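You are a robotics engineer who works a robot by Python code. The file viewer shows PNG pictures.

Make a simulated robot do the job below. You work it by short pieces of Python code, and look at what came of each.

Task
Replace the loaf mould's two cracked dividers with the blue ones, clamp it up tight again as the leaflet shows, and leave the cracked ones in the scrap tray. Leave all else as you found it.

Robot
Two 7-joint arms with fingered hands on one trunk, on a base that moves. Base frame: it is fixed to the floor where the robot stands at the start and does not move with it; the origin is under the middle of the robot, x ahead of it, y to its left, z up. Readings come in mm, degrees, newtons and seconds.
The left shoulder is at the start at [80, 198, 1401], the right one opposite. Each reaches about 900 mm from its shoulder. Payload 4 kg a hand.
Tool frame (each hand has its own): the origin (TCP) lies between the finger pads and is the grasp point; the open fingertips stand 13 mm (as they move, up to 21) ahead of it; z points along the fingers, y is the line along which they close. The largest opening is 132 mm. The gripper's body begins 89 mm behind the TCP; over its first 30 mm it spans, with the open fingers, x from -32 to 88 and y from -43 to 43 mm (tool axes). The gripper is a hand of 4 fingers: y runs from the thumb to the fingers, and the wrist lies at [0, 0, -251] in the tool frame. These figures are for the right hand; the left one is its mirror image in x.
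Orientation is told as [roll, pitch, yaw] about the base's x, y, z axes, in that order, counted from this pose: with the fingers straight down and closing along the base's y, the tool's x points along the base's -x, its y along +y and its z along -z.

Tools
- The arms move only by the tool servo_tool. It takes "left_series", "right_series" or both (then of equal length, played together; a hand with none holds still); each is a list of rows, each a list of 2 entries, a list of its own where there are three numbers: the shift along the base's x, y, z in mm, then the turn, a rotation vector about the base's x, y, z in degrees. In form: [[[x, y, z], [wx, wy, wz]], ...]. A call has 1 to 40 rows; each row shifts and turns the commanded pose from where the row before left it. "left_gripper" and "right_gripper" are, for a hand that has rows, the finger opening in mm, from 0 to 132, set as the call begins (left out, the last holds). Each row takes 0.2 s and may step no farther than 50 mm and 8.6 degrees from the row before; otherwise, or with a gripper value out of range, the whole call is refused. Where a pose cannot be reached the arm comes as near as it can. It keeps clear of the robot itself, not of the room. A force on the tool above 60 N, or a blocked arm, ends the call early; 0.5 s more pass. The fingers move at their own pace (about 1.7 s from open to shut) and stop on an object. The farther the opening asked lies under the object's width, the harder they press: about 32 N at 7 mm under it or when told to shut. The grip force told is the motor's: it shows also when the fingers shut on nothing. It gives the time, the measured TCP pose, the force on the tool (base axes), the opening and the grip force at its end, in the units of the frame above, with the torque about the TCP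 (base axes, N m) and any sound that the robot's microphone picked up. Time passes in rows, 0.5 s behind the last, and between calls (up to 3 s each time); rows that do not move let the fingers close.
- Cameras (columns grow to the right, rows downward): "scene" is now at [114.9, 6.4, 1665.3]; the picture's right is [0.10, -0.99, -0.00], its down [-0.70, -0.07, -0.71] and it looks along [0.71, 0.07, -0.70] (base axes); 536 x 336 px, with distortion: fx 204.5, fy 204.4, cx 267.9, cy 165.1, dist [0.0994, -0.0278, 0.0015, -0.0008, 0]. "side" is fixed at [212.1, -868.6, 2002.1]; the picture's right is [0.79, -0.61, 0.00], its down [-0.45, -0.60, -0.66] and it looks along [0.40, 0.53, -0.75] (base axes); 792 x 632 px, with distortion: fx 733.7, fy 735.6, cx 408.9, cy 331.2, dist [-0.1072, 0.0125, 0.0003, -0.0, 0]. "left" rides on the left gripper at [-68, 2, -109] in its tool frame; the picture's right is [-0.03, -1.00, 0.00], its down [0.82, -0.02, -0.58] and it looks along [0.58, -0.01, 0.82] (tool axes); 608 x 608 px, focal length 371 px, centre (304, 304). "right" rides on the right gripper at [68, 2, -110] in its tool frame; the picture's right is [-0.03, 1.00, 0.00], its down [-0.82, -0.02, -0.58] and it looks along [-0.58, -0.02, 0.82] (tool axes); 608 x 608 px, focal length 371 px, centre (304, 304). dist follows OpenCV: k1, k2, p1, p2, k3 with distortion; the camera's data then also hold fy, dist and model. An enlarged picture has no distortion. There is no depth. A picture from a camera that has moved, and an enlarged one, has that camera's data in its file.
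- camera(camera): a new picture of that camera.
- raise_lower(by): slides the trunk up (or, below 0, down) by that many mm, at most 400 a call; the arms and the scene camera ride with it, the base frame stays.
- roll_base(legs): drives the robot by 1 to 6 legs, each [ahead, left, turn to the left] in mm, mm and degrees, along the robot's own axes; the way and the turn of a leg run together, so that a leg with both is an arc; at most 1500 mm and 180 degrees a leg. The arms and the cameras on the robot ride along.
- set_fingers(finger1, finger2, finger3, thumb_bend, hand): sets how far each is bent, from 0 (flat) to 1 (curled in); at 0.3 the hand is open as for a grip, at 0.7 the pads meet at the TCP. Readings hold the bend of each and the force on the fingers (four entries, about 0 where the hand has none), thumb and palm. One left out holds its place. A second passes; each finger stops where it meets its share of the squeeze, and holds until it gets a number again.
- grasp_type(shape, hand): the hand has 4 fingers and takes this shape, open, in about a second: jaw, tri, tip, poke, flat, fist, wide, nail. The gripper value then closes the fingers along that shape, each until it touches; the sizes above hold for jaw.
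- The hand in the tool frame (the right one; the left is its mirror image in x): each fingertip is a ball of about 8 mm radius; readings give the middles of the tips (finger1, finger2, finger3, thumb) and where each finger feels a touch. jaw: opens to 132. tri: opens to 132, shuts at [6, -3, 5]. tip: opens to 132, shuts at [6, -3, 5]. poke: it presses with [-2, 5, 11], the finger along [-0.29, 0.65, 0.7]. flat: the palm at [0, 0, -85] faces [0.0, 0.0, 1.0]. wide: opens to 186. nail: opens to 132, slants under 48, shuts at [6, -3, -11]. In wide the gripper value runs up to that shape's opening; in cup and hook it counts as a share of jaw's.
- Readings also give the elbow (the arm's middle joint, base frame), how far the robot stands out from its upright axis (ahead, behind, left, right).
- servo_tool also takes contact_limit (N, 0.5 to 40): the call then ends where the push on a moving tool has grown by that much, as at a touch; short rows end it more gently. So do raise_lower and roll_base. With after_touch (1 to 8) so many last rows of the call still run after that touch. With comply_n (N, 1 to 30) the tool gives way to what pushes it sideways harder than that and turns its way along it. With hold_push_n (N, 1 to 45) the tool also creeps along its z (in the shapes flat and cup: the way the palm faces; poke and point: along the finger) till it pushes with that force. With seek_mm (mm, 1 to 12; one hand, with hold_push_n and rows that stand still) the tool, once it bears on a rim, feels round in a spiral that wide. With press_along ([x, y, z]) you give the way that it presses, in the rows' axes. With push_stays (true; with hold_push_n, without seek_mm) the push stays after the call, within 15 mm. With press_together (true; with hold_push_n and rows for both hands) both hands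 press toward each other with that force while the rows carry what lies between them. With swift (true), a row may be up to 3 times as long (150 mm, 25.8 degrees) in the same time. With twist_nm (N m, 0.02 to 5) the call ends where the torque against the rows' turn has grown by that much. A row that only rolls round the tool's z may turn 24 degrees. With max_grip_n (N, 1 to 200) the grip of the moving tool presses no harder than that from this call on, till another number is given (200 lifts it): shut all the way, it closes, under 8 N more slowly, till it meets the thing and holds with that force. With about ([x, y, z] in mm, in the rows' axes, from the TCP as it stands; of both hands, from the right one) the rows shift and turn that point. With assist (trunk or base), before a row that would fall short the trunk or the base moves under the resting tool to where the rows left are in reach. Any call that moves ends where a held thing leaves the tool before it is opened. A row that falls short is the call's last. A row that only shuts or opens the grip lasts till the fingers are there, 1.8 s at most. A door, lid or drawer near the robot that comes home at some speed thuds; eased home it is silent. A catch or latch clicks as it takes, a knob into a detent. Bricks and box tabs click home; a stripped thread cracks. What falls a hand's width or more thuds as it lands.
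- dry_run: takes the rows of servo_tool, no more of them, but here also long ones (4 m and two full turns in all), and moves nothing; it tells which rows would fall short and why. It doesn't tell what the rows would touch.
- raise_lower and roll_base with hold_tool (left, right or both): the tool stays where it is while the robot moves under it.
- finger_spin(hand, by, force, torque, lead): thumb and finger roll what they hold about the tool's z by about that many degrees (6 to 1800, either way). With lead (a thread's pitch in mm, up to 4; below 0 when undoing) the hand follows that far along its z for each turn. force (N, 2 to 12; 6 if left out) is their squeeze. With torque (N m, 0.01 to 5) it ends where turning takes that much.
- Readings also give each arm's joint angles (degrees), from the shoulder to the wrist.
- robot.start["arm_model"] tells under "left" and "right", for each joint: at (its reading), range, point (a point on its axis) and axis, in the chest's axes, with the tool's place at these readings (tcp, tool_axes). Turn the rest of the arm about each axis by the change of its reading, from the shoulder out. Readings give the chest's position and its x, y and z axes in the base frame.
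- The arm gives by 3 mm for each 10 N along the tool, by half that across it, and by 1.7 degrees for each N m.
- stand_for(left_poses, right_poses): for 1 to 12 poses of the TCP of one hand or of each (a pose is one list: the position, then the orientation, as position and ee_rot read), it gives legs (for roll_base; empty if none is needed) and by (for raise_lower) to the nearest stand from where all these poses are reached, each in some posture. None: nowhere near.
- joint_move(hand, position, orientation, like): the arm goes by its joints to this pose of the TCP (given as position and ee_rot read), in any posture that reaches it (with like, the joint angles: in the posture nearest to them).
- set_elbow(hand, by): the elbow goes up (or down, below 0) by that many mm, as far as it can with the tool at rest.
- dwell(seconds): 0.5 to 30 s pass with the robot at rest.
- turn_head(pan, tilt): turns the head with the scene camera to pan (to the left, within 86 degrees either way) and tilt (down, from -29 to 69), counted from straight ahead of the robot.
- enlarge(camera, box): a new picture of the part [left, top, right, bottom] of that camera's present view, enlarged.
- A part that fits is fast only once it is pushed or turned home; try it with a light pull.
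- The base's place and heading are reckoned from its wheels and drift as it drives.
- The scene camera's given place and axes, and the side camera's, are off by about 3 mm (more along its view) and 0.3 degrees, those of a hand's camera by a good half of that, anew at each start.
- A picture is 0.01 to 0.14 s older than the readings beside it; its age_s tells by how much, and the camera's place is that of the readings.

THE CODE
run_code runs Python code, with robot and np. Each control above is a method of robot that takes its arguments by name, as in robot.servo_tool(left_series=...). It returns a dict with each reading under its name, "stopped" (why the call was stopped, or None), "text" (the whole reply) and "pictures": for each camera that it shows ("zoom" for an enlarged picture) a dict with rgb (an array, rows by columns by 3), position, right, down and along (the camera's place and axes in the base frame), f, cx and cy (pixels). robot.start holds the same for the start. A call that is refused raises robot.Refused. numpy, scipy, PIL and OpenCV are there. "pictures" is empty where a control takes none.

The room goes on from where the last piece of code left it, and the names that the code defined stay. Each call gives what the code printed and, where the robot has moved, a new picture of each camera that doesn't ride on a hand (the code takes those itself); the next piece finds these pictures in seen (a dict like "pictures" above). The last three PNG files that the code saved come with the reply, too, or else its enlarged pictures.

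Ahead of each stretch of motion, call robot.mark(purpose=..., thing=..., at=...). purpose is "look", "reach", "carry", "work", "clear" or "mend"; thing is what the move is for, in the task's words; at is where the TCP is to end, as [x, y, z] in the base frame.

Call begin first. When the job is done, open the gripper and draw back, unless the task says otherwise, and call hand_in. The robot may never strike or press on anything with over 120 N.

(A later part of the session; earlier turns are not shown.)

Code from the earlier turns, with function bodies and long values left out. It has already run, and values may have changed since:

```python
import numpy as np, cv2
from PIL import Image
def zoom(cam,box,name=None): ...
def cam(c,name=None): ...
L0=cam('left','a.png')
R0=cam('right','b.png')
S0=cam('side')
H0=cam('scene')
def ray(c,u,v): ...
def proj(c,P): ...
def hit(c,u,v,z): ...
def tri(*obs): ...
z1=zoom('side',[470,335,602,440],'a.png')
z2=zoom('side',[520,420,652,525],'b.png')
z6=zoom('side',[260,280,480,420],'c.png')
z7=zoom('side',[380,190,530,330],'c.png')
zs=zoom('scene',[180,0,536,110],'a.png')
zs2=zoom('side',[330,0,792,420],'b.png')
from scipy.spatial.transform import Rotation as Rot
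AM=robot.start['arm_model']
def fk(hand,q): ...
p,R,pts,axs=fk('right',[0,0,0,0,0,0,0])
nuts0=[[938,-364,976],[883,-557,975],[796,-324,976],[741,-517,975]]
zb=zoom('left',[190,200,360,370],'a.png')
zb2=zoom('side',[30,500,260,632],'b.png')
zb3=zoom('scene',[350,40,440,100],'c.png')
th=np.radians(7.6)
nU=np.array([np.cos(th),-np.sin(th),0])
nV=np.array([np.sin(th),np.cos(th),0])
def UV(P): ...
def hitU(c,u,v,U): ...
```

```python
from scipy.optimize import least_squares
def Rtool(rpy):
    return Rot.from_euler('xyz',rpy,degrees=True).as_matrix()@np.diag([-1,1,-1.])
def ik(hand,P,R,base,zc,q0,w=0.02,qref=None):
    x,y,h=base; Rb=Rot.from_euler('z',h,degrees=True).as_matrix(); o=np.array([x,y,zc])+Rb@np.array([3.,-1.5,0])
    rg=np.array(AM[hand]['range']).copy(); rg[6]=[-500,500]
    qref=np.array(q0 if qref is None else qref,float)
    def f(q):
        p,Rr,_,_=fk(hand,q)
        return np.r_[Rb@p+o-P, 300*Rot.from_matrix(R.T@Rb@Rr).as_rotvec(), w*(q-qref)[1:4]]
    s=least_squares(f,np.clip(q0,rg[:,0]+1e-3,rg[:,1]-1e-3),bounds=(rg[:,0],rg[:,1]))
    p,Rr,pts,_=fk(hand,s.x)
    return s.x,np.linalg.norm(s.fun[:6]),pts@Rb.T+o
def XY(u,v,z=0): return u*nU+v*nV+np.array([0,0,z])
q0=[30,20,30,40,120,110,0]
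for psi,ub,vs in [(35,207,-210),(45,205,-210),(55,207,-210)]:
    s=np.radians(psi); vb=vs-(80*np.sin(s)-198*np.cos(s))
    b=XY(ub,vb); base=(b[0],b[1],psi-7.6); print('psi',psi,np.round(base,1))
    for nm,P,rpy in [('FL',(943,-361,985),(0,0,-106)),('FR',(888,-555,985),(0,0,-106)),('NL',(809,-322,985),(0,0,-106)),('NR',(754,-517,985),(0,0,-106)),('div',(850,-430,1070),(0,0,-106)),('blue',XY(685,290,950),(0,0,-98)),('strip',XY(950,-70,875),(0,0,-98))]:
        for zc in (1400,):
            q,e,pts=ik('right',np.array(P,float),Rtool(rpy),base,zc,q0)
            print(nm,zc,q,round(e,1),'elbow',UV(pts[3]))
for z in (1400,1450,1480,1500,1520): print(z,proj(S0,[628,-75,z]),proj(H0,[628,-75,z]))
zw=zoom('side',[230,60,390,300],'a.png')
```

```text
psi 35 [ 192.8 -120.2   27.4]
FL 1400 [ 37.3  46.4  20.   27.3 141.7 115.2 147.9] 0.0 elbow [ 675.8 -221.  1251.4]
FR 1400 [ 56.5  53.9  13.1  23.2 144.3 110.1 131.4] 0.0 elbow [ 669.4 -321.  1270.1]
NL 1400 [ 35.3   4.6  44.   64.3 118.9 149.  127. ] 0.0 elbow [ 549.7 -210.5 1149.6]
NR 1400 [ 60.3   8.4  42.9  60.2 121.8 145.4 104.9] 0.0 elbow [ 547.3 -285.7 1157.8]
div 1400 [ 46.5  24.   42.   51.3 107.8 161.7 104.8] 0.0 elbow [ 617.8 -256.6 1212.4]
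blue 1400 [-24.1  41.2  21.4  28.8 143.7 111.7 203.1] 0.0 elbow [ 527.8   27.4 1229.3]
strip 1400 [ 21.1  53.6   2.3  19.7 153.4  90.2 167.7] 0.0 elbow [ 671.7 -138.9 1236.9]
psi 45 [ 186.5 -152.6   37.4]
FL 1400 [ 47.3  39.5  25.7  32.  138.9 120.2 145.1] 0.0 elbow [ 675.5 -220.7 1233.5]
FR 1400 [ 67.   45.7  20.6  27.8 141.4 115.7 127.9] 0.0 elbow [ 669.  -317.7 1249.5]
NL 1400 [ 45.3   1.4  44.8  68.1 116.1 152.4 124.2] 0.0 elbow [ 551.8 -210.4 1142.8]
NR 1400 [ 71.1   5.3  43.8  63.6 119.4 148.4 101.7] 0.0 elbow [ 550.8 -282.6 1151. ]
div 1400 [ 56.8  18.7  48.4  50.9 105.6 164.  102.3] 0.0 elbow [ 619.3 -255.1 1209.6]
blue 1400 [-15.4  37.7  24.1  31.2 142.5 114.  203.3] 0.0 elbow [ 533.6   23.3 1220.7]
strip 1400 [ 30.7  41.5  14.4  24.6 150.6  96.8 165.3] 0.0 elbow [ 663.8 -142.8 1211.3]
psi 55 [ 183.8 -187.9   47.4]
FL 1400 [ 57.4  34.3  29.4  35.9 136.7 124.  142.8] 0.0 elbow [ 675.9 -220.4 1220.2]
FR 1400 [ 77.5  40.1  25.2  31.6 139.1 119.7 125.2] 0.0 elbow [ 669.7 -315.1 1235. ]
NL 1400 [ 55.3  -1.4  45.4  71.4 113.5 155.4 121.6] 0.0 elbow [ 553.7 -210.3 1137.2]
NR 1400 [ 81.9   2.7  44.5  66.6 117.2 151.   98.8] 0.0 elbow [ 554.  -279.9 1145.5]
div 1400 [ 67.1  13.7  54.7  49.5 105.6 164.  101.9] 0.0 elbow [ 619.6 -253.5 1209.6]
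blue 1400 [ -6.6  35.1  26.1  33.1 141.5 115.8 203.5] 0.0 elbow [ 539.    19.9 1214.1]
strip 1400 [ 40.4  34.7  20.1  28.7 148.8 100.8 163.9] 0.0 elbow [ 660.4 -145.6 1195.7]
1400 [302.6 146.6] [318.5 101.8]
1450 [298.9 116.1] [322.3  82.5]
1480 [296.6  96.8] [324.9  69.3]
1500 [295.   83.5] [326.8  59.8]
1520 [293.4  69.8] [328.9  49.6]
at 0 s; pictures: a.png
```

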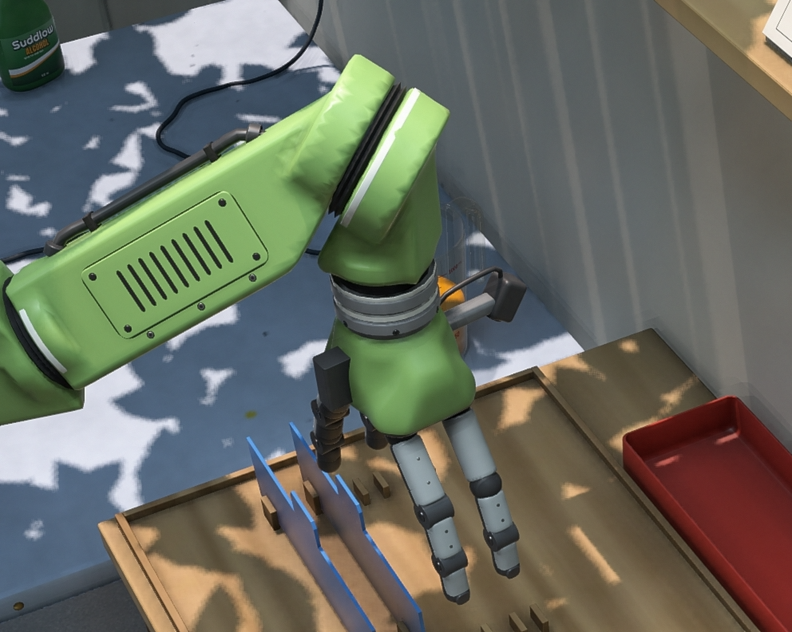

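```python
from scipy.spatial.transform import Slerp
ST=dict(robot.start)
def upd(r):
    for k,v in r.items():
        if k not in('pictures',): ST[k]=v
    return r
def pose(hand='right'):
    return np.array(ST[hand+'_position'],float), Rtool(ST[hand+'_ee_rot'])
def show(r,hand='right'):
    upd(r)
    print('t',r.get('clock'),'stop:',r.get('stopped'),'| p',r.get(hand+'_position'),'rot',r.get(hand+'_ee_rot'),'F',r.get(hand+'_ft_force'),'M',r.get(hand+'_moment'),'w',r.get(hand+'_width'),'g',r.get(hand+'_grasp_force'))
    print('   q',r.get(hand+'_joint angles'),'elbow',r.get(hand+'_elbow'),'chest',r.get('chest position'))
    return r
def yawR(y): return Rtool([0,0,y])
def rows_path(p0,wps,vmax=40.,wmax=8.0,n=None,round_=0.0,ease=True):
    """wps: list of (position, rotvec turn in deg for that leg). smooth rows"""
    P=[np.array(p0,float)]+[np.array(w[0],float) for w in wps]
    W=[np.array(w[1],float) if len(w)>1 else np.zeros(3) for w in wps]
    L=np.array([max(np.linalg.norm(P[i+1]-P[i])/vmax,np.linalg.norm(W[i])/wmax,1e-6) for i in range(len(wps))])
    S=np.r_[0,np.cumsum(L)]
    Rs=[Rot.identity()]
    for w in W: Rs.append(Rot.from_rotvec(np.radians(w))*Rs[-1])
    def at(s):
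        s=min(max(s,0),S[-1]); i=min(np.searchsorted(S,s,side='right')-1,len(L)-1); f=(s-S[i])/L[i]
        return P[i]+f*(P[i+1]-P[i]), Rot.from_rotvec(np.radians(W[i])*f)*Rs[i]
    if n is None: n=int(np.ceil(S[-1]))+(2 if ease and S[-1]>1.5 else (1 if ease else 0))
    v=np.ones(n)
    if ease and n>=5: v[[0,-1]]=.33; v[[1,-2]]=.7
    elif ease and n>=3: v[[0,-1]]=.5
    ss=np.r_[0,np.cumsum(v)]/v.sum()*S[-1]
    out=[];pp,Rp=at(0)
    for k,s in enumerate(ss[1:]):
        p,R=at(s)
        h=min(round_,s,S[-1]-s)
        if h>0: p=np.mean([at(s+d)[0] for d in np.linspace(-h,h,9)],0)
        out.append([[float(x) for x in p-pp],[float(x) for x in np.degrees((R*Rp.inv()).as_rotvec())]]); pp,Rp=p,R
    return out
print('leg foot',UV(hit(R0,183,131,0)),UV(hit(R0,565,175,0)))
rr=rows_path(pose('right')[0],[((407,-292,1155),(0,0,-146))])
ll=rows_path(pose('left')[0],[((430,220,1160),(0,0,0))],n=len(rr))
print(len(rr))
print(robot.dry_run(left_series=ll,right_series=rr)['text'])
```

```text
leg foot [ 522.  -599.6    0. ] [524.4 492.7   0. ]
21
left hand would fall short: row 11, 12, 13, 14, 15, 16, 17, 18, 19, 20, 21 (row 11: joint 3, 6 at its end (1 is at the shoulder); short by 17.0 mm and 0.0 degrees; no clear posture reaches the last pose from here; it does with the base -141.0 mm ahead and 141.0 to the left; it does with the tool turned by [21.0, -21.0, 0.0] degrees about the base axes; with assist the robot looks for a place from which the rows are in reach)
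right hand would fall short: row 3, 4, 5, 6, 7, 8, 9, 10, 11, 12, 13, 14, 15, 16, 17, 18, 19, 20, 21 (row 3: the arm would meet the robot's body; short by 8.0 mm and 6.0 degrees; no clear posture reaches the last pose from here; it does with the base -141.0 mm ahead and 141.0 to the left; it does with the tool turned by [-6.0, -29.0, 0.0] degrees about the base axes; with assist the robot looks for a place from which the rows are in reach)
left fingertips at the last pose, as now bent (base frame): [[446.0, 296.0, 1155.0], [410.0, 296.0, 1155.0], [410.0, 148.0, 1155.0], [446.0, 148.0, 1155.0]]
right fingertips at the last pose, as now bent (base frame): [[461.0, -342.0, 1150.0], [432.0, -362.0, 1150.0], [349.0, -239.0, 1150.0], [379.0, -219.0, 1150.0]]
at 0 s; pictures: scene, side
```

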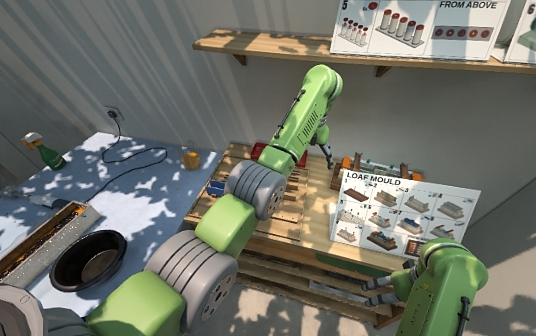

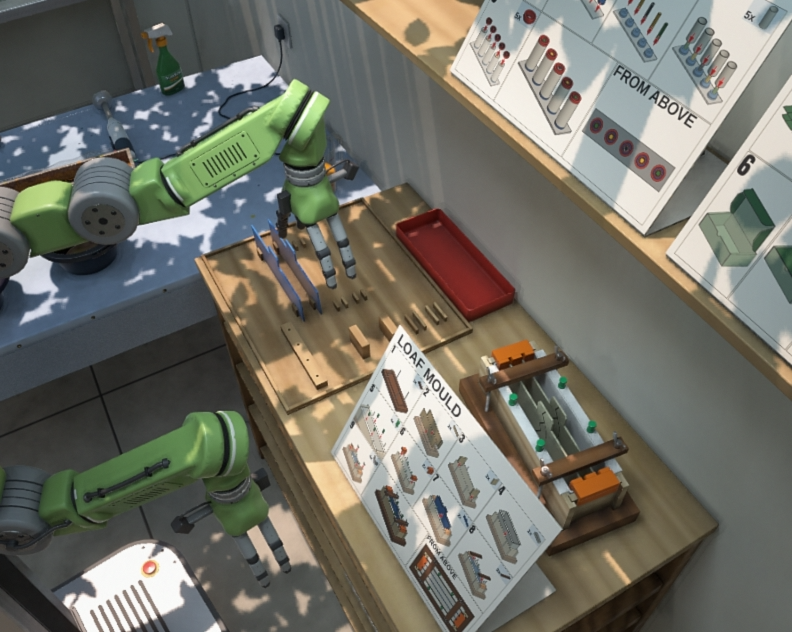

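```python
rr=rows_path(pose('right')[0],[((420,-290,1000),(0,0,-60)),((500,-160,1050),(0,0,-70))],round_=3)
ll=rows_path(pose('left')[0],[((620,130,1150),(0,0,0)),((520,300,1060),(0,0,0))],n=len(rr),round_=2)
print(len(rr))
print(robot.dry_run(left_series=ll,right_series=rr)['text'])
base=(XY(200,-137)[0],XY(200,-137)[1],40.4); print(base)
Rb=Rot.from_euler('z',40.4,degrees=True).as_matrix()
for P in [(500,-160,1050),(520,300,1060)]: print(UV(Rb@np.array(P)+np.array([base[0],base[1],0])))
print(ik('right',np.array([500,-160,1050.]),yawR(-130),(0,0,0),1400,q0))
```

```text
19
every row is in reach
left fingertips at the last pose, as now bent (base frame): [[536.0, 376.0, 1056.0], [500.0, 376.0, 1056.0], [500.0, 228.0, 1056.0], [536.0, 228.0, 1056.0]]
right fingertips at the last pose, as now bent (base frame): [[567.0, -191.0, 1045.0], [544.0, -219.0, 1045.0], [430.0, -124.0, 1045.0], [453.0, -96.0, 1045.0]]
(np.float64(180.12398258508256), np.float64(-162.2478070658857), 40.4)
[ 653.5  127.5 1050. ]
[ 325.   450.2 1060. ]
(array([ -5.1, -10.4,  72.7,  55.6, 105.8, 164. , 150.9]), np.float64(0.010971105942765168), array([[  79.6, -197.4, 1500.6],
       [  79.8, -197.5, 1400.5],
       [  50. , -200.4, 1235.3],
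       [ 214.9, -185.6, 1189.6],
       [ 317.7, -176.5, 1203.7],
       [ 499.9, -160. , 1301.3],
       [ 500. , -160. , 1231.3]]))
at 0 s; pictures: scene, side
```

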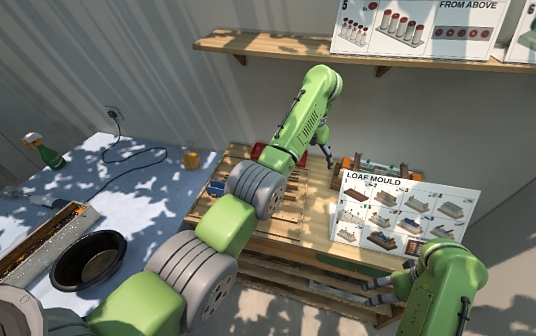

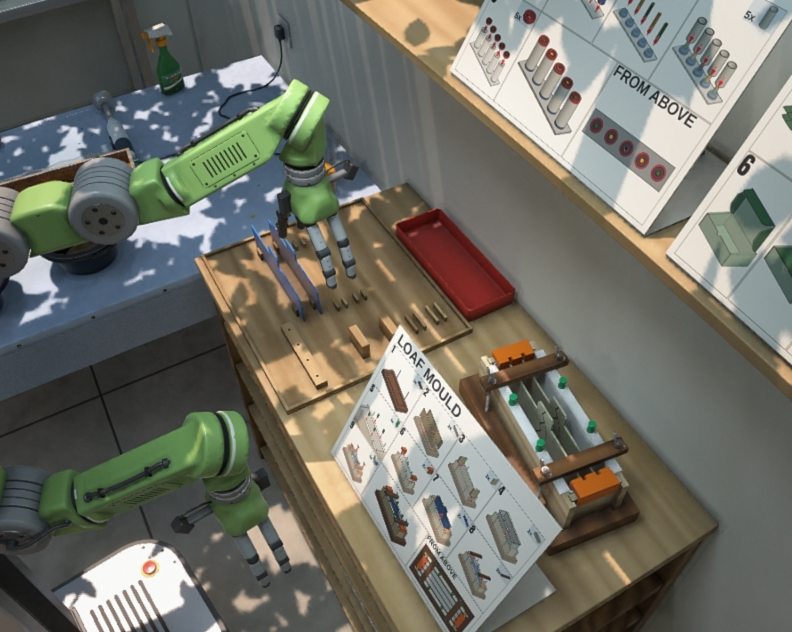

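```python
robot.mark(purpose='reach',thing='wing nuts of the loaf mould',at=[500,-160,1050])
r=show(robot.servo_tool(left_series=ll,right_series=rr,right_gripper=40)); show(r,'left')
if r['stopped'] is None:
    thd=np.radians(40.4); D=np.array([180.,-162.])
    c,s=np.cos(thd/2),np.sin(thd/2)
    v=np.array([[c,s],[-s,c]])@D*(thd/2)/s
    robot.mark(purpose='reach',thing='wing nuts of the loaf mould',at=[665,40,1050])
    r=show(robot.roll_base(legs=[[float(v[0]),float(v[1]),40.4]]))
    print(r['text'])
```

```text
t 5.1 stop: None | p [497.9, -157.5, 1050.4] rot [0.0, -0.1, -129.8] F [-0.4, -0.9, -0.1] M [0.02, 0.01, 0.01] w 39.7 g 0.0
   q [-5.5, -8.7, 63.3, 63.8, 104.6, 165.1, 149.9] elbow [212.9, -184.8, 1187.8] chest [3.2, 1.0, 1422.4]
t 5.1 stop: None | p [517.4, 302.5, 1060.4] rot [0.0, 0.1, 0.1] F [-0.8, 0.5, -0.1] M [-0.02, 0.03, 0.0] w 131.9 g 0.0
   q [13.4, -6.9, 78.1, 39.9, 122.6, 144.5, -160.8] elbow [224.5, 232.0, 1238.1] chest [3.2, 1.0, 1422.4]
t 8.0 stop: None | p [662.0, 43.3, 1049.5] rot [-0.1, -0.1, -89.2] F [-0.6, 0.0, 0.3] M [0.02, 0.0, 0.02] w 39.7 g 0.1
   q [-5.5, -8.7, 63.3, 63.7, 104.6, 165.1, 149.9] elbow [462.1, -164.5, 1190.5] chest [182.8, -158.8, 1423.3]
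clock: 8.0
left_position: [378.2, 405.0, 1059.4]
left_ee_rot: [0.0, 0.2, 40.5]
left_ft_force: [0.4, -0.6, 0.3]
left_moment: [0.0, 0.01, -0.03]
left_width: 131.9
left_grasp_force: 0.0
left_shape: jaw
left_bend: [0.3, 0.3, 0.3, 0.3]
left_finger forces: [0.1, 0.0, 0.1, 0.0, 0.0, 0.0]
left_fingertips: [[-18.2, 73.5, 4.6], [17.8, 74.6, 4.8], [17.9, -74.5, 4.5], [-17.4, -74.2, 5.1]]
left_joint angles: [13.4, -6.7, 78.1, 39.8, 122.6, 144.5, -160.8]
left_elbow: [201.2, 164.1, 1238.0]
right_position: [662.0, 43.3, 1049.5]
right_ee_rot: [-0.1, -0.1, -89.2]
right_ft_force: [-0.6, 0.0, 0.3]
right_moment: [0.02, 0.0, 0.02]
right_width: 39.7
right_grasp_force: 0.1
right_shape: jaw
right_bend: [0.58, 0.58, 0.58, 0.58]
right_finger forces: [0.0, 0.0, 0.0, 0.0, 0.0, 0.1]
right_fingertips: [[18.0, 27.8, 5.6], [-18.7, 27.5, 4.7], [-17.9, -28.0, 5.0], [17.9, -27.5, 5.6]]
right_joint angles: [-5.5, -8.7, 63.3, 63.7, 104.6, 165.1, 149.9]
right_elbow: [462.1, -164.5, 1190.5]
trunk travel left (down, up): [-833.0, 7.0]
robot x, y, heading: [178.9, -161.5, 40.6]
stands out: [614.0, 275.0, 385.0, 275.0]
chest position: [182.8, -158.8, 1423.3]
chest axes: [[0.7603, 0.6495, -0.0028], [-0.6495, 0.7603, 0.0002], [0.0023, 0.0017, 1.0]]
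head pan, tilt: [5.7, 44.7]
at 8 s; pictures: scene, side
```

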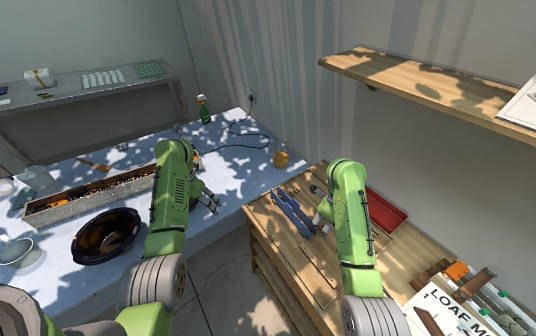

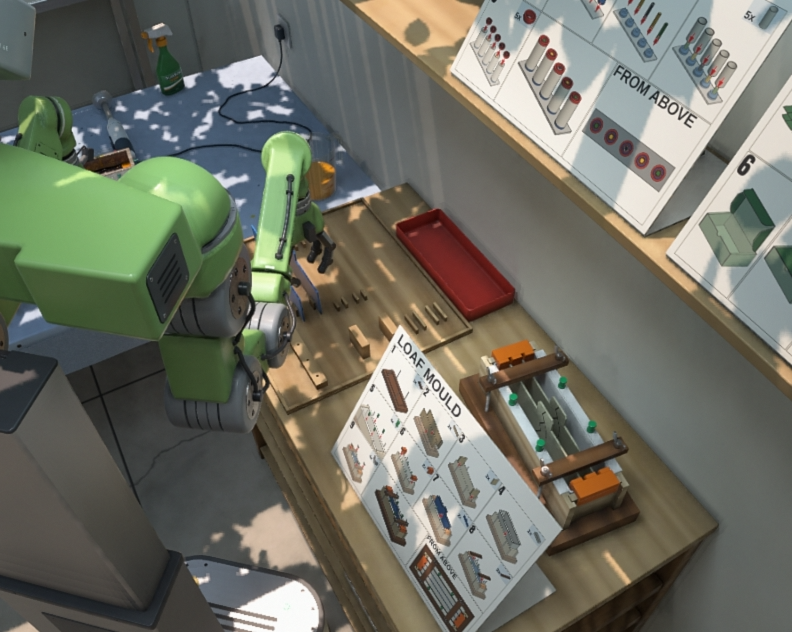

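```python
robot.mark(purpose='look',thing='loaf mould',at=[662,43,1050])
r=show(robot.turn_head(pan=-48,tilt=48))
H1=cam('scene'); R1=cam('right','a.png')
print(proj(H1,[[943,-361,976],[754,-517,976],[700,200,950],[1023,30,890]]))
print({k:v for k,v in H1.items() if k!='rgb'})
c=proj(H1,[850,-440,950]); h1=zoom('scene',[c[0]-70,c[1]-45,c[0]+70,c[1]+45],'b.png')
c=proj(H1,[900,-120,880]); h2=zoom('scene',[c[0]-80,c[1]-50,c[0]+80,c[1]+50],'c.png')
```

```text
t 9.6 stop: None | p [662.5, 42.6, 1050.5] rot [0.0, -0.1, -89.2] F [0.0, -0.9, 0.3] M [0.01, -0.02, 0.0] w 39.7 g 0.1
   q [-5.5, -8.7, 63.3, 63.8, 104.6, 165.1, 149.9] elbow [462.1, -164.5, 1190.5] chest [180.1, -159.0, 1423.4]
[[293.3 157.8]
 [339.6 186.4]
 [160.4 222.8]
 [214.4 165.3]]
{'position': array([ 283.2, -149.1, 1682.9]), 'right': array([-0.1, -1. ,  0. ]), 'down': array([-0.7,  0.1, -0.7]), 'along': array([ 0.7, -0.1, -0.7]), 'f': 204.5, 'cx': 267.9, 'cy': 165.1, 'fy': 204.4, 'dist': array([ 0.1, -0. ,  0. , -0. ,  0. ]), 'model': 'radial', 'age_s': 0.03}
at 10 s; pictures: scene, side, a.png, b.png, c.png
```

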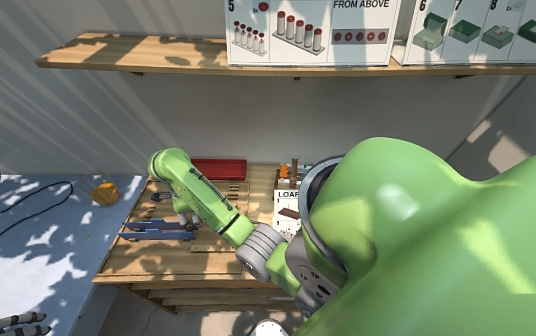

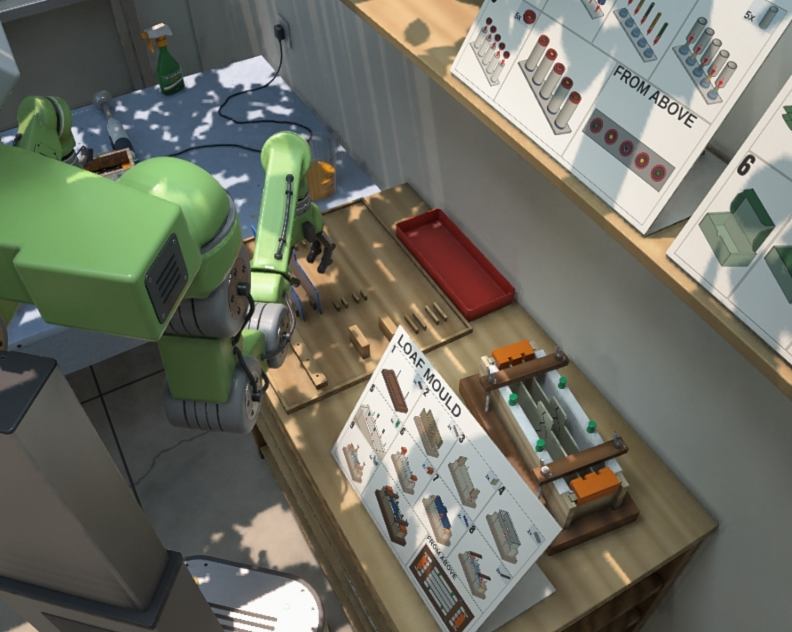

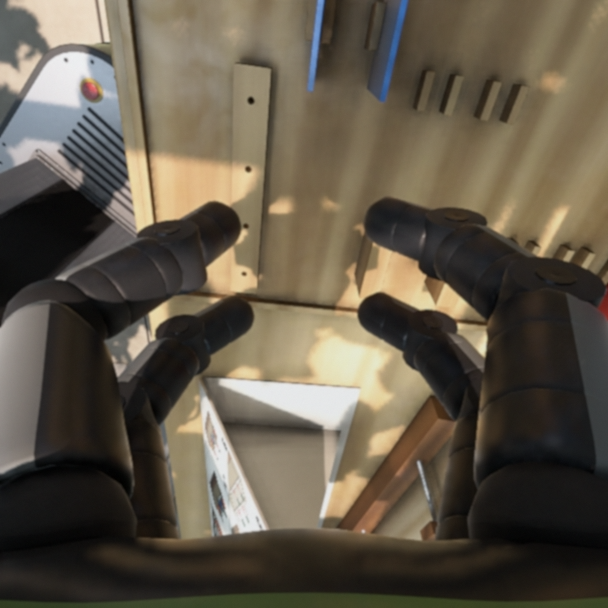

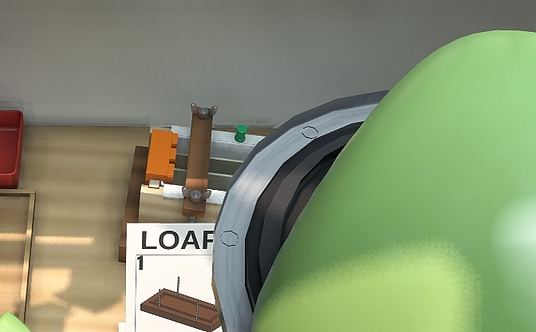

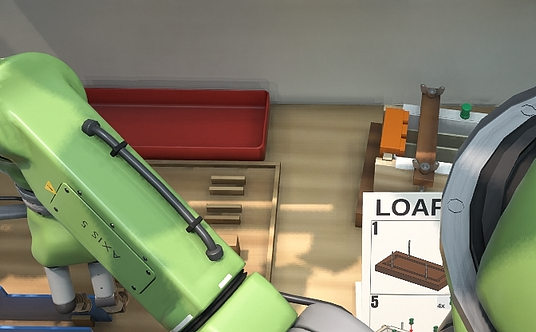

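```python
def hitV(c,u,v,V):
    o,d=ray(c,u,v); return o+d*(V-o@nV)/(d@nV)
print('bracket edge',UV(hitV(zb3,262,146,-224)),UV(hitV(zb3,192,199,-224)))
h3=zoom('scene',[110,205,210,255],'a.png')
rz1=zoom('right',[220,0,540,240],'b.png')
h4=zoom('scene',[266,140,346,200],'c.png')
print('FL',tri((z1,533,119),(h1,204,111)),'NL',tri((z1,123,250),(h1,196,194)))
for a,b in [((251,100),(107,243)),((248,169),(139,295)),((245,274),(208,407))]:
    print(tri((R1,*a),(z6,*b)))
```

```text
bracket edge [ 959.7 -224.  1385.8] [1075.3 -224.  1306.2]
FL (array([ 934. , -365.8,  982.4]), [7.2, 7.2]) NL (array([ 802.5, -327.3,  983.3]), [5.7, 5.7])
(array([624.9,  77.9, 873.4]), [0.0, 0.0])
(array([618.5,  32.6, 874.1]), [0.1, 0.1])
(array([606.4, -58.4, 873.6]), [0.1, 0.1])
at 10 s; pictures: a.png, b.png, c.png
```

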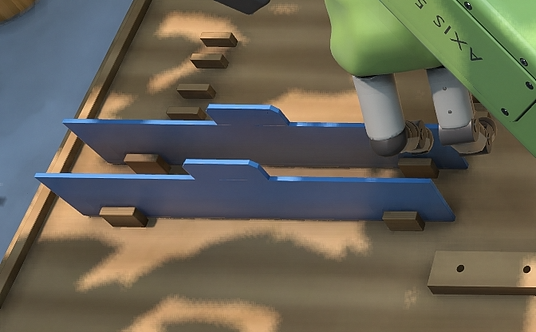

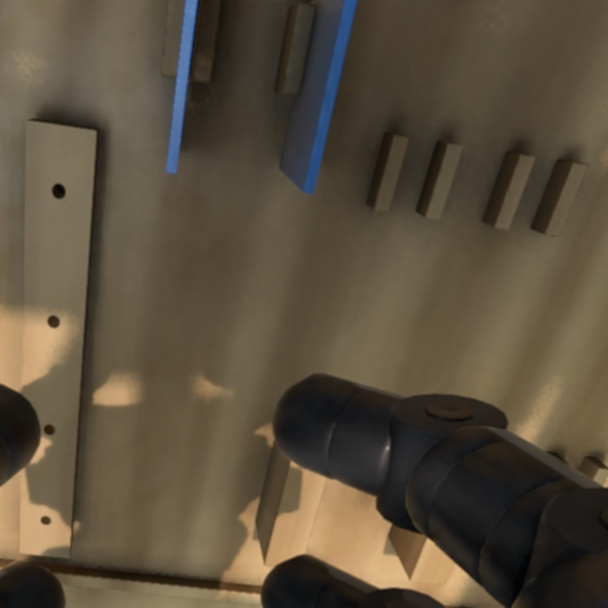

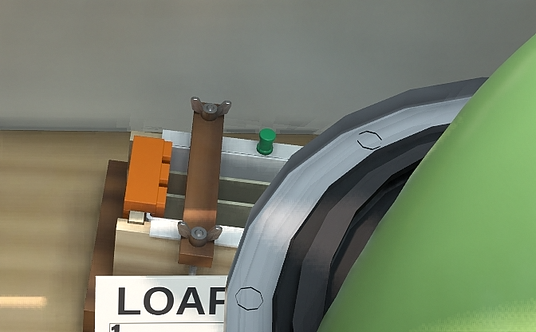

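```python
def totool(c,p,R):
    d=dict(c); d['position']=R.T@(np.array(c['position'])-p)
    for k in('right','down','along'): d[k]=R.T@np.array(c[k])
    return d
def hitX(c,u,v,X):
    o,d=ray(c,u,v); return o+d*(X-o[0])/d[0]
p,R=pose()
T1=totool(R1,p,R); Tz=totool(rz1,p,R)
print(T1['position'],proj(T1,ST['right_fingertips']))
for X in (26,28,30):
    print(X,'dip',hitX(Tz,449,412,X),'pip',hitX(T1,558,275,X),'dip far side',hitX(T1,172,230,X))
T0=totool(R0,np.array(robot.start['right_position']),Rtool(robot.start['right_ee_rot']))
print('open dip',hitX(T0,572,238,28),hitX(T0,38,238,28))
zf=zoom('right',[340,170,608,438],'a.png')
zf2=zoom('side',[270,190,370,290],'b.png')
zf3=zoom('scene',[165,195,215,235],'c.png')
```

```text
[  67.5   -0.1 -107.8] [[394.  224.9]
 [382.8 316.4]
 [237.3 317.4]
 [224.8 229.5]]
26 dip [26.  41.7 -8.2] pip [ 26.   52.2 -40.6] dip far side [ 26.  -37.8 -12.4]
28 dip [ 28.   39.7 -13. ] pip [ 28.   49.7 -43.8] dip far side [ 28. -36. -17.]
30 dip [ 30.   37.7 -17.8] pip [ 30.   47.1 -47.1] dip far side [ 30.  -34.1 -21.6]
open dip [ 28.   68.6 -22.5] [ 28.  -70.6 -15.3]
at 10 s; pictures: a.png, b.png, c.png
```

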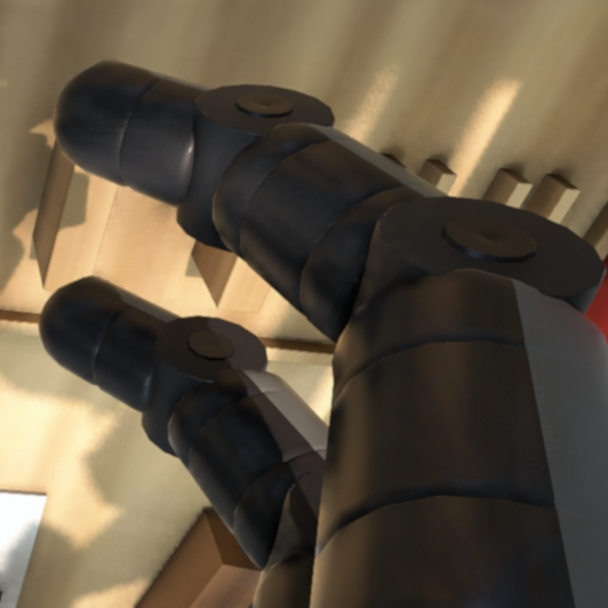

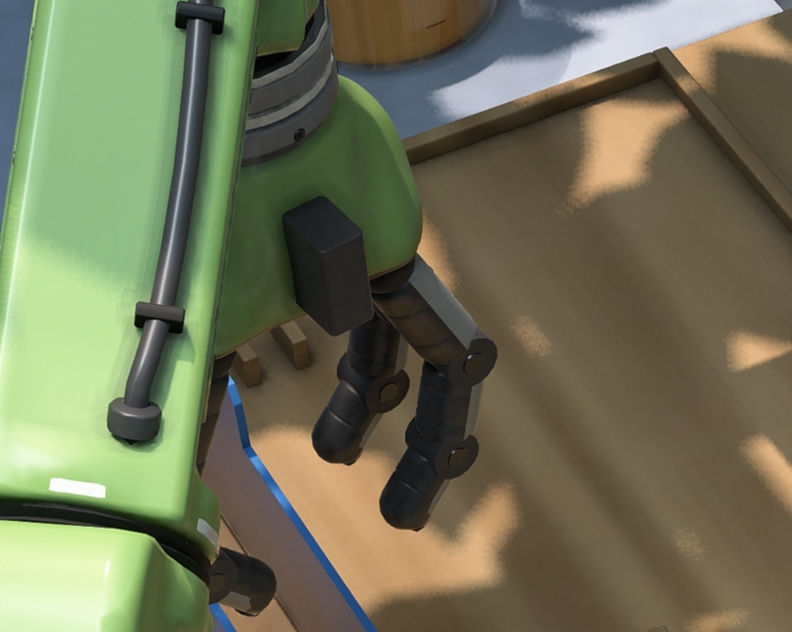

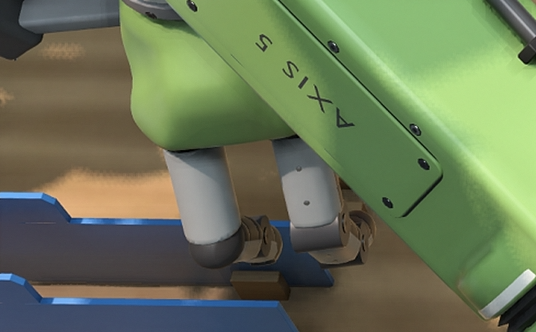

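```python
def yaw_now():
    return ST['right_ee_rot'][2]
def turn_to(Rt,p_R=None,prefer=None):
    R=pose()[1]
    rv=np.degrees(Rot.from_matrix(Rt@R.T).as_rotvec())
    return rv
def go(wps,grip=None,dry=False,vmax=40,round_=1.5,**kw):
    rows=rows_path(pose()[0],wps,vmax=vmax,round_=round_)
    if dry:
        t=robot.dry_run(right_series=rows)['text']; print(t.split('\n')[0]); return 'every row' in t
    if grip is not None: kw['right_gripper']=grip
    return show(robot.servo_tool(right_series=rows,**kw))
rv=turn_to(yawR(-106))
wp=[(XY(820,-20,1050),rv*.6),(XY(912,-245,1042),rv*.4)]
if go(wp,dry=True):
    robot.mark(purpose='reach',thing='far left wing nut',at=list(XY(912,-245,1042)))
    go(wp,grip=30)
    R2=cam('right','a.png')
    r2z=zoom('right',[130,40,490,280],'b.png')
```

```text
every row is in reach
t 12.8 stop: None | p [870.3, -364.0, 1041.2] rot [-0.1, 0.1, -106.1] F [-0.7, -0.4, 0.4] M [-0.01, -0.02, 0.01] w 30.0 g 0.1
   q [52.6, 18.0, 41.0, 53.9, 119.6, 148.6, 123.4] elbow [580.3, -304.3, 1207.1] chest [182.6, -160.2, 1424.0]
at 13 s; pictures: scene, side, a.png, b.png
```

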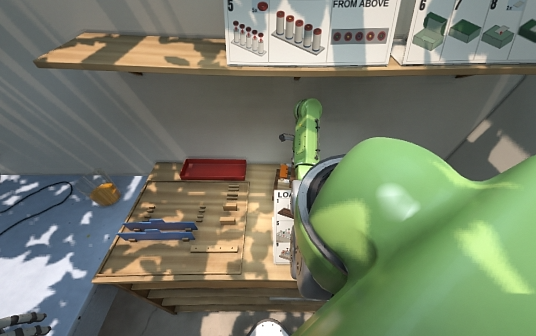

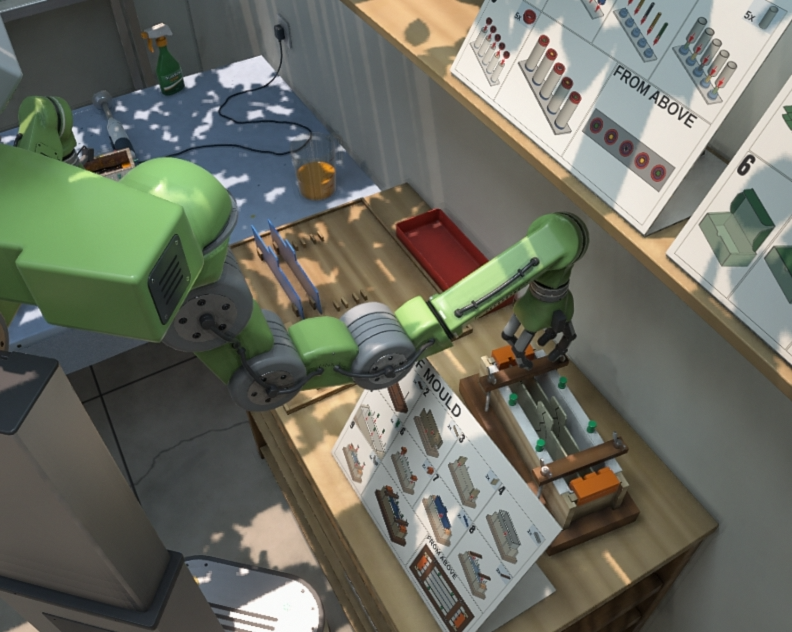

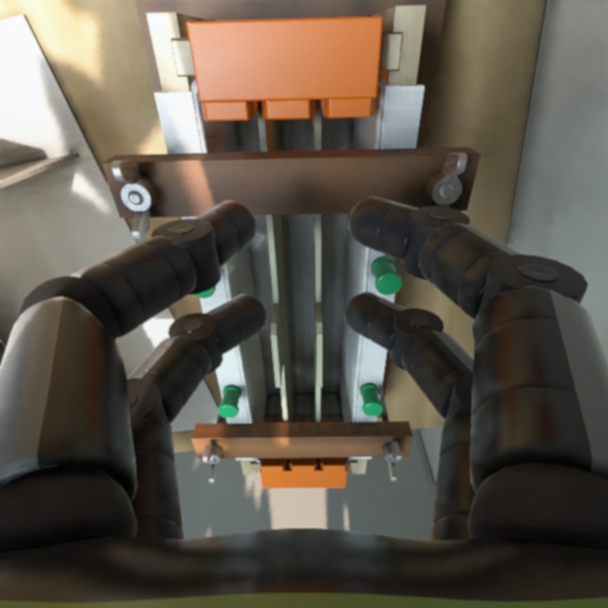

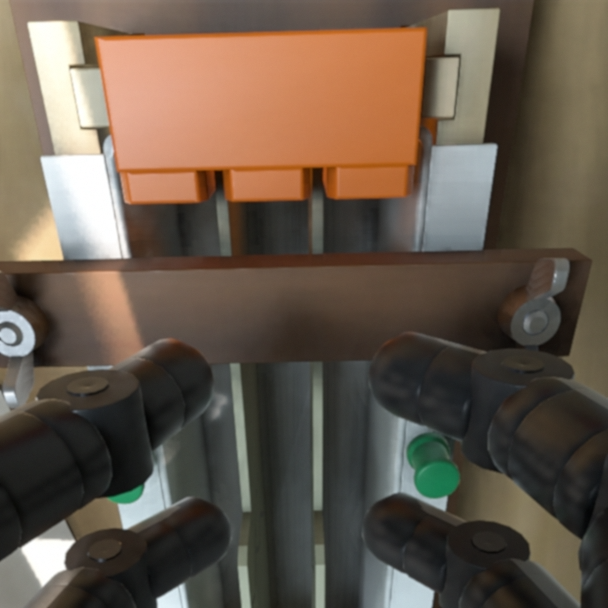

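```python
P2=pose(); FT2=np.array(ST['right_fingertips'])
def sheet(ims,name,cols=2):
    h,w=ims[0].shape[:2]; rows=(len(ims)+cols-1)//cols
    S=np.zeros((rows*h,cols*w,3),np.uint8)
    for i,im in enumerate(ims): S[(i//cols)*h:(i//cols)*h+im.shape[0],(i%cols)*w:(i%cols)*w+im.shape[1]]=im
    Image.fromarray(S).save(name)
r2a=zoom('right',[85,145,187,247],'a.png')
r2b=zoom('right',[395,135,497,237],'b.png')
r2c=zoom('right',[180,340,430,520],'c.png')
h5=zoom('scene',[110,200,210,260]); h6=zoom('scene',[170,150,270,215])
H2=cam('scene')
```

```text
at 13 s; pictures: a.png, b.png, c.png
```

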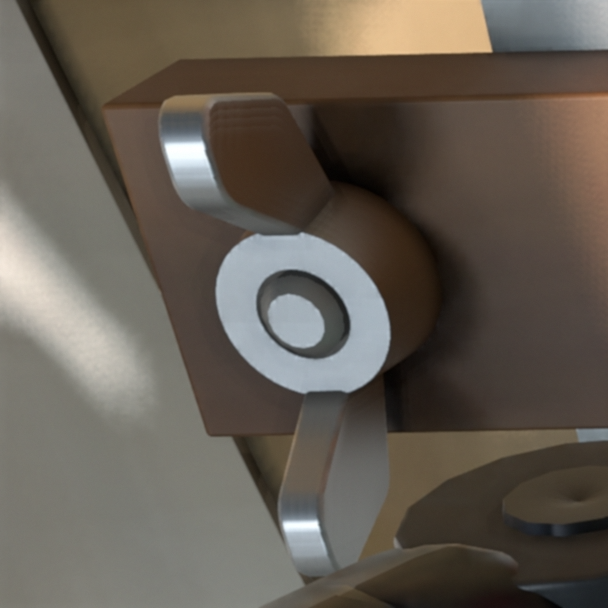

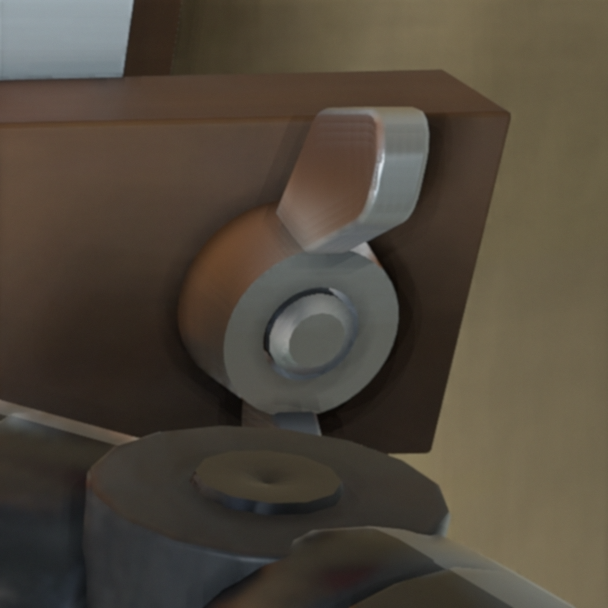

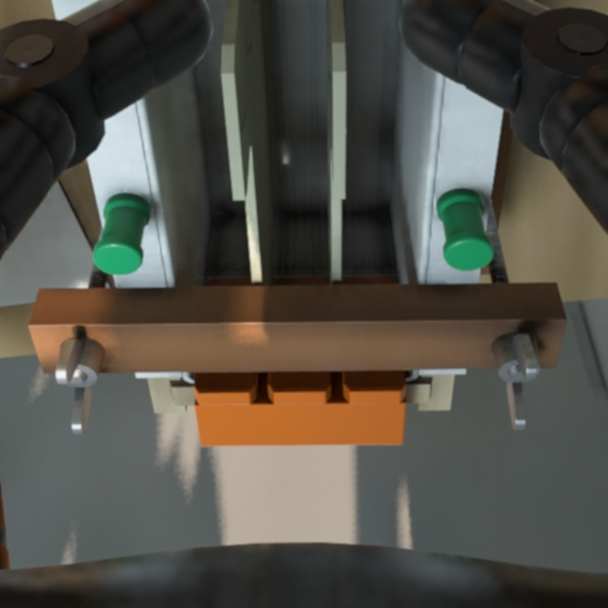

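```python
np.set_printoptions(precision=2,suppress=True)
T2=totool(R2,*P2)
for T in (T0,T1,T2): print(T['position'],T['along']*100,T['right']*100)
def sphere_outline(c,C,r):
    o=np.array(c['position']); d=np.array(C)-o; D=np.linalg.norm(d); d/=D
    a=np.cross(d,[0.3,0.2,1]);a/=np.linalg.norm(a);b=np.cross(d,a)
    t=np.linspace(0,2*np.pi,60); rr=r*np.sqrt(1-(r/D)**2)
    return proj(c,o+d*(D-r*r/D)+rr*(np.outer(np.cos(t),a)+np.outer(np.sin(t),b)))
def overlay(c,polys=(),pts=(),name=None,scale=1,col=(255,0,0)):
    im=np.ascontiguousarray(cv2.resize(c['rgb'],None,fx=scale,fy=scale,interpolation=cv2.INTER_CUBIC))
    for P in polys: cv2.polylines(im,[np.round(((np.array(P)+.5)*scale-.5)*16).astype(np.int32)],False,col,1,cv2.LINE_AA,4)
    for p in pts: cv2.drawMarker(im,tuple(int(round(x*scale)) for x in p),(0,255,255),cv2.MARKER_CROSS,9,1)
    if name: Image.fromarray(im).save(name)
    return im
ft=zoom('right',[190,170,420,360])
Tf=totool(ft,*P2)
ft['rgb']=np.clip((ft['rgb']/255.)**0.6*255,0,255).astype(np.uint8)
overlay(ft,[sphere_outline(Tf,f,8) for f in FT2],name='a.png',scale=1.5)
print(FT2)
Image.fromarray(h5['rgb']).resize((1072,664),Image.BICUBIC).save('b.png'); Image.fromarray(h6['rgb']).resize((1072,664),Image.BICUBIC).save('c.png')
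```

```text
[  69.6     2.87 -107.7 ] [-57.67  -1.59  81.68] [-2.53 99.97  0.16]
[  67.52   -0.05 -107.82] [-57.75  -1.65  81.62] [-2.73 99.96  0.09]
[  66.05    0.47 -107.99] [-57.71  -1.39  81.65] [-2.38 99.97  0.03]
[[ 18.2  22.6   4.7]
 [-18.8  22.6   5.2]
 [-18.3 -23.5   5.6]
 [ 18.9 -23.6   5. ]]
at 13 s; pictures: a.png, b.png, c.png
```

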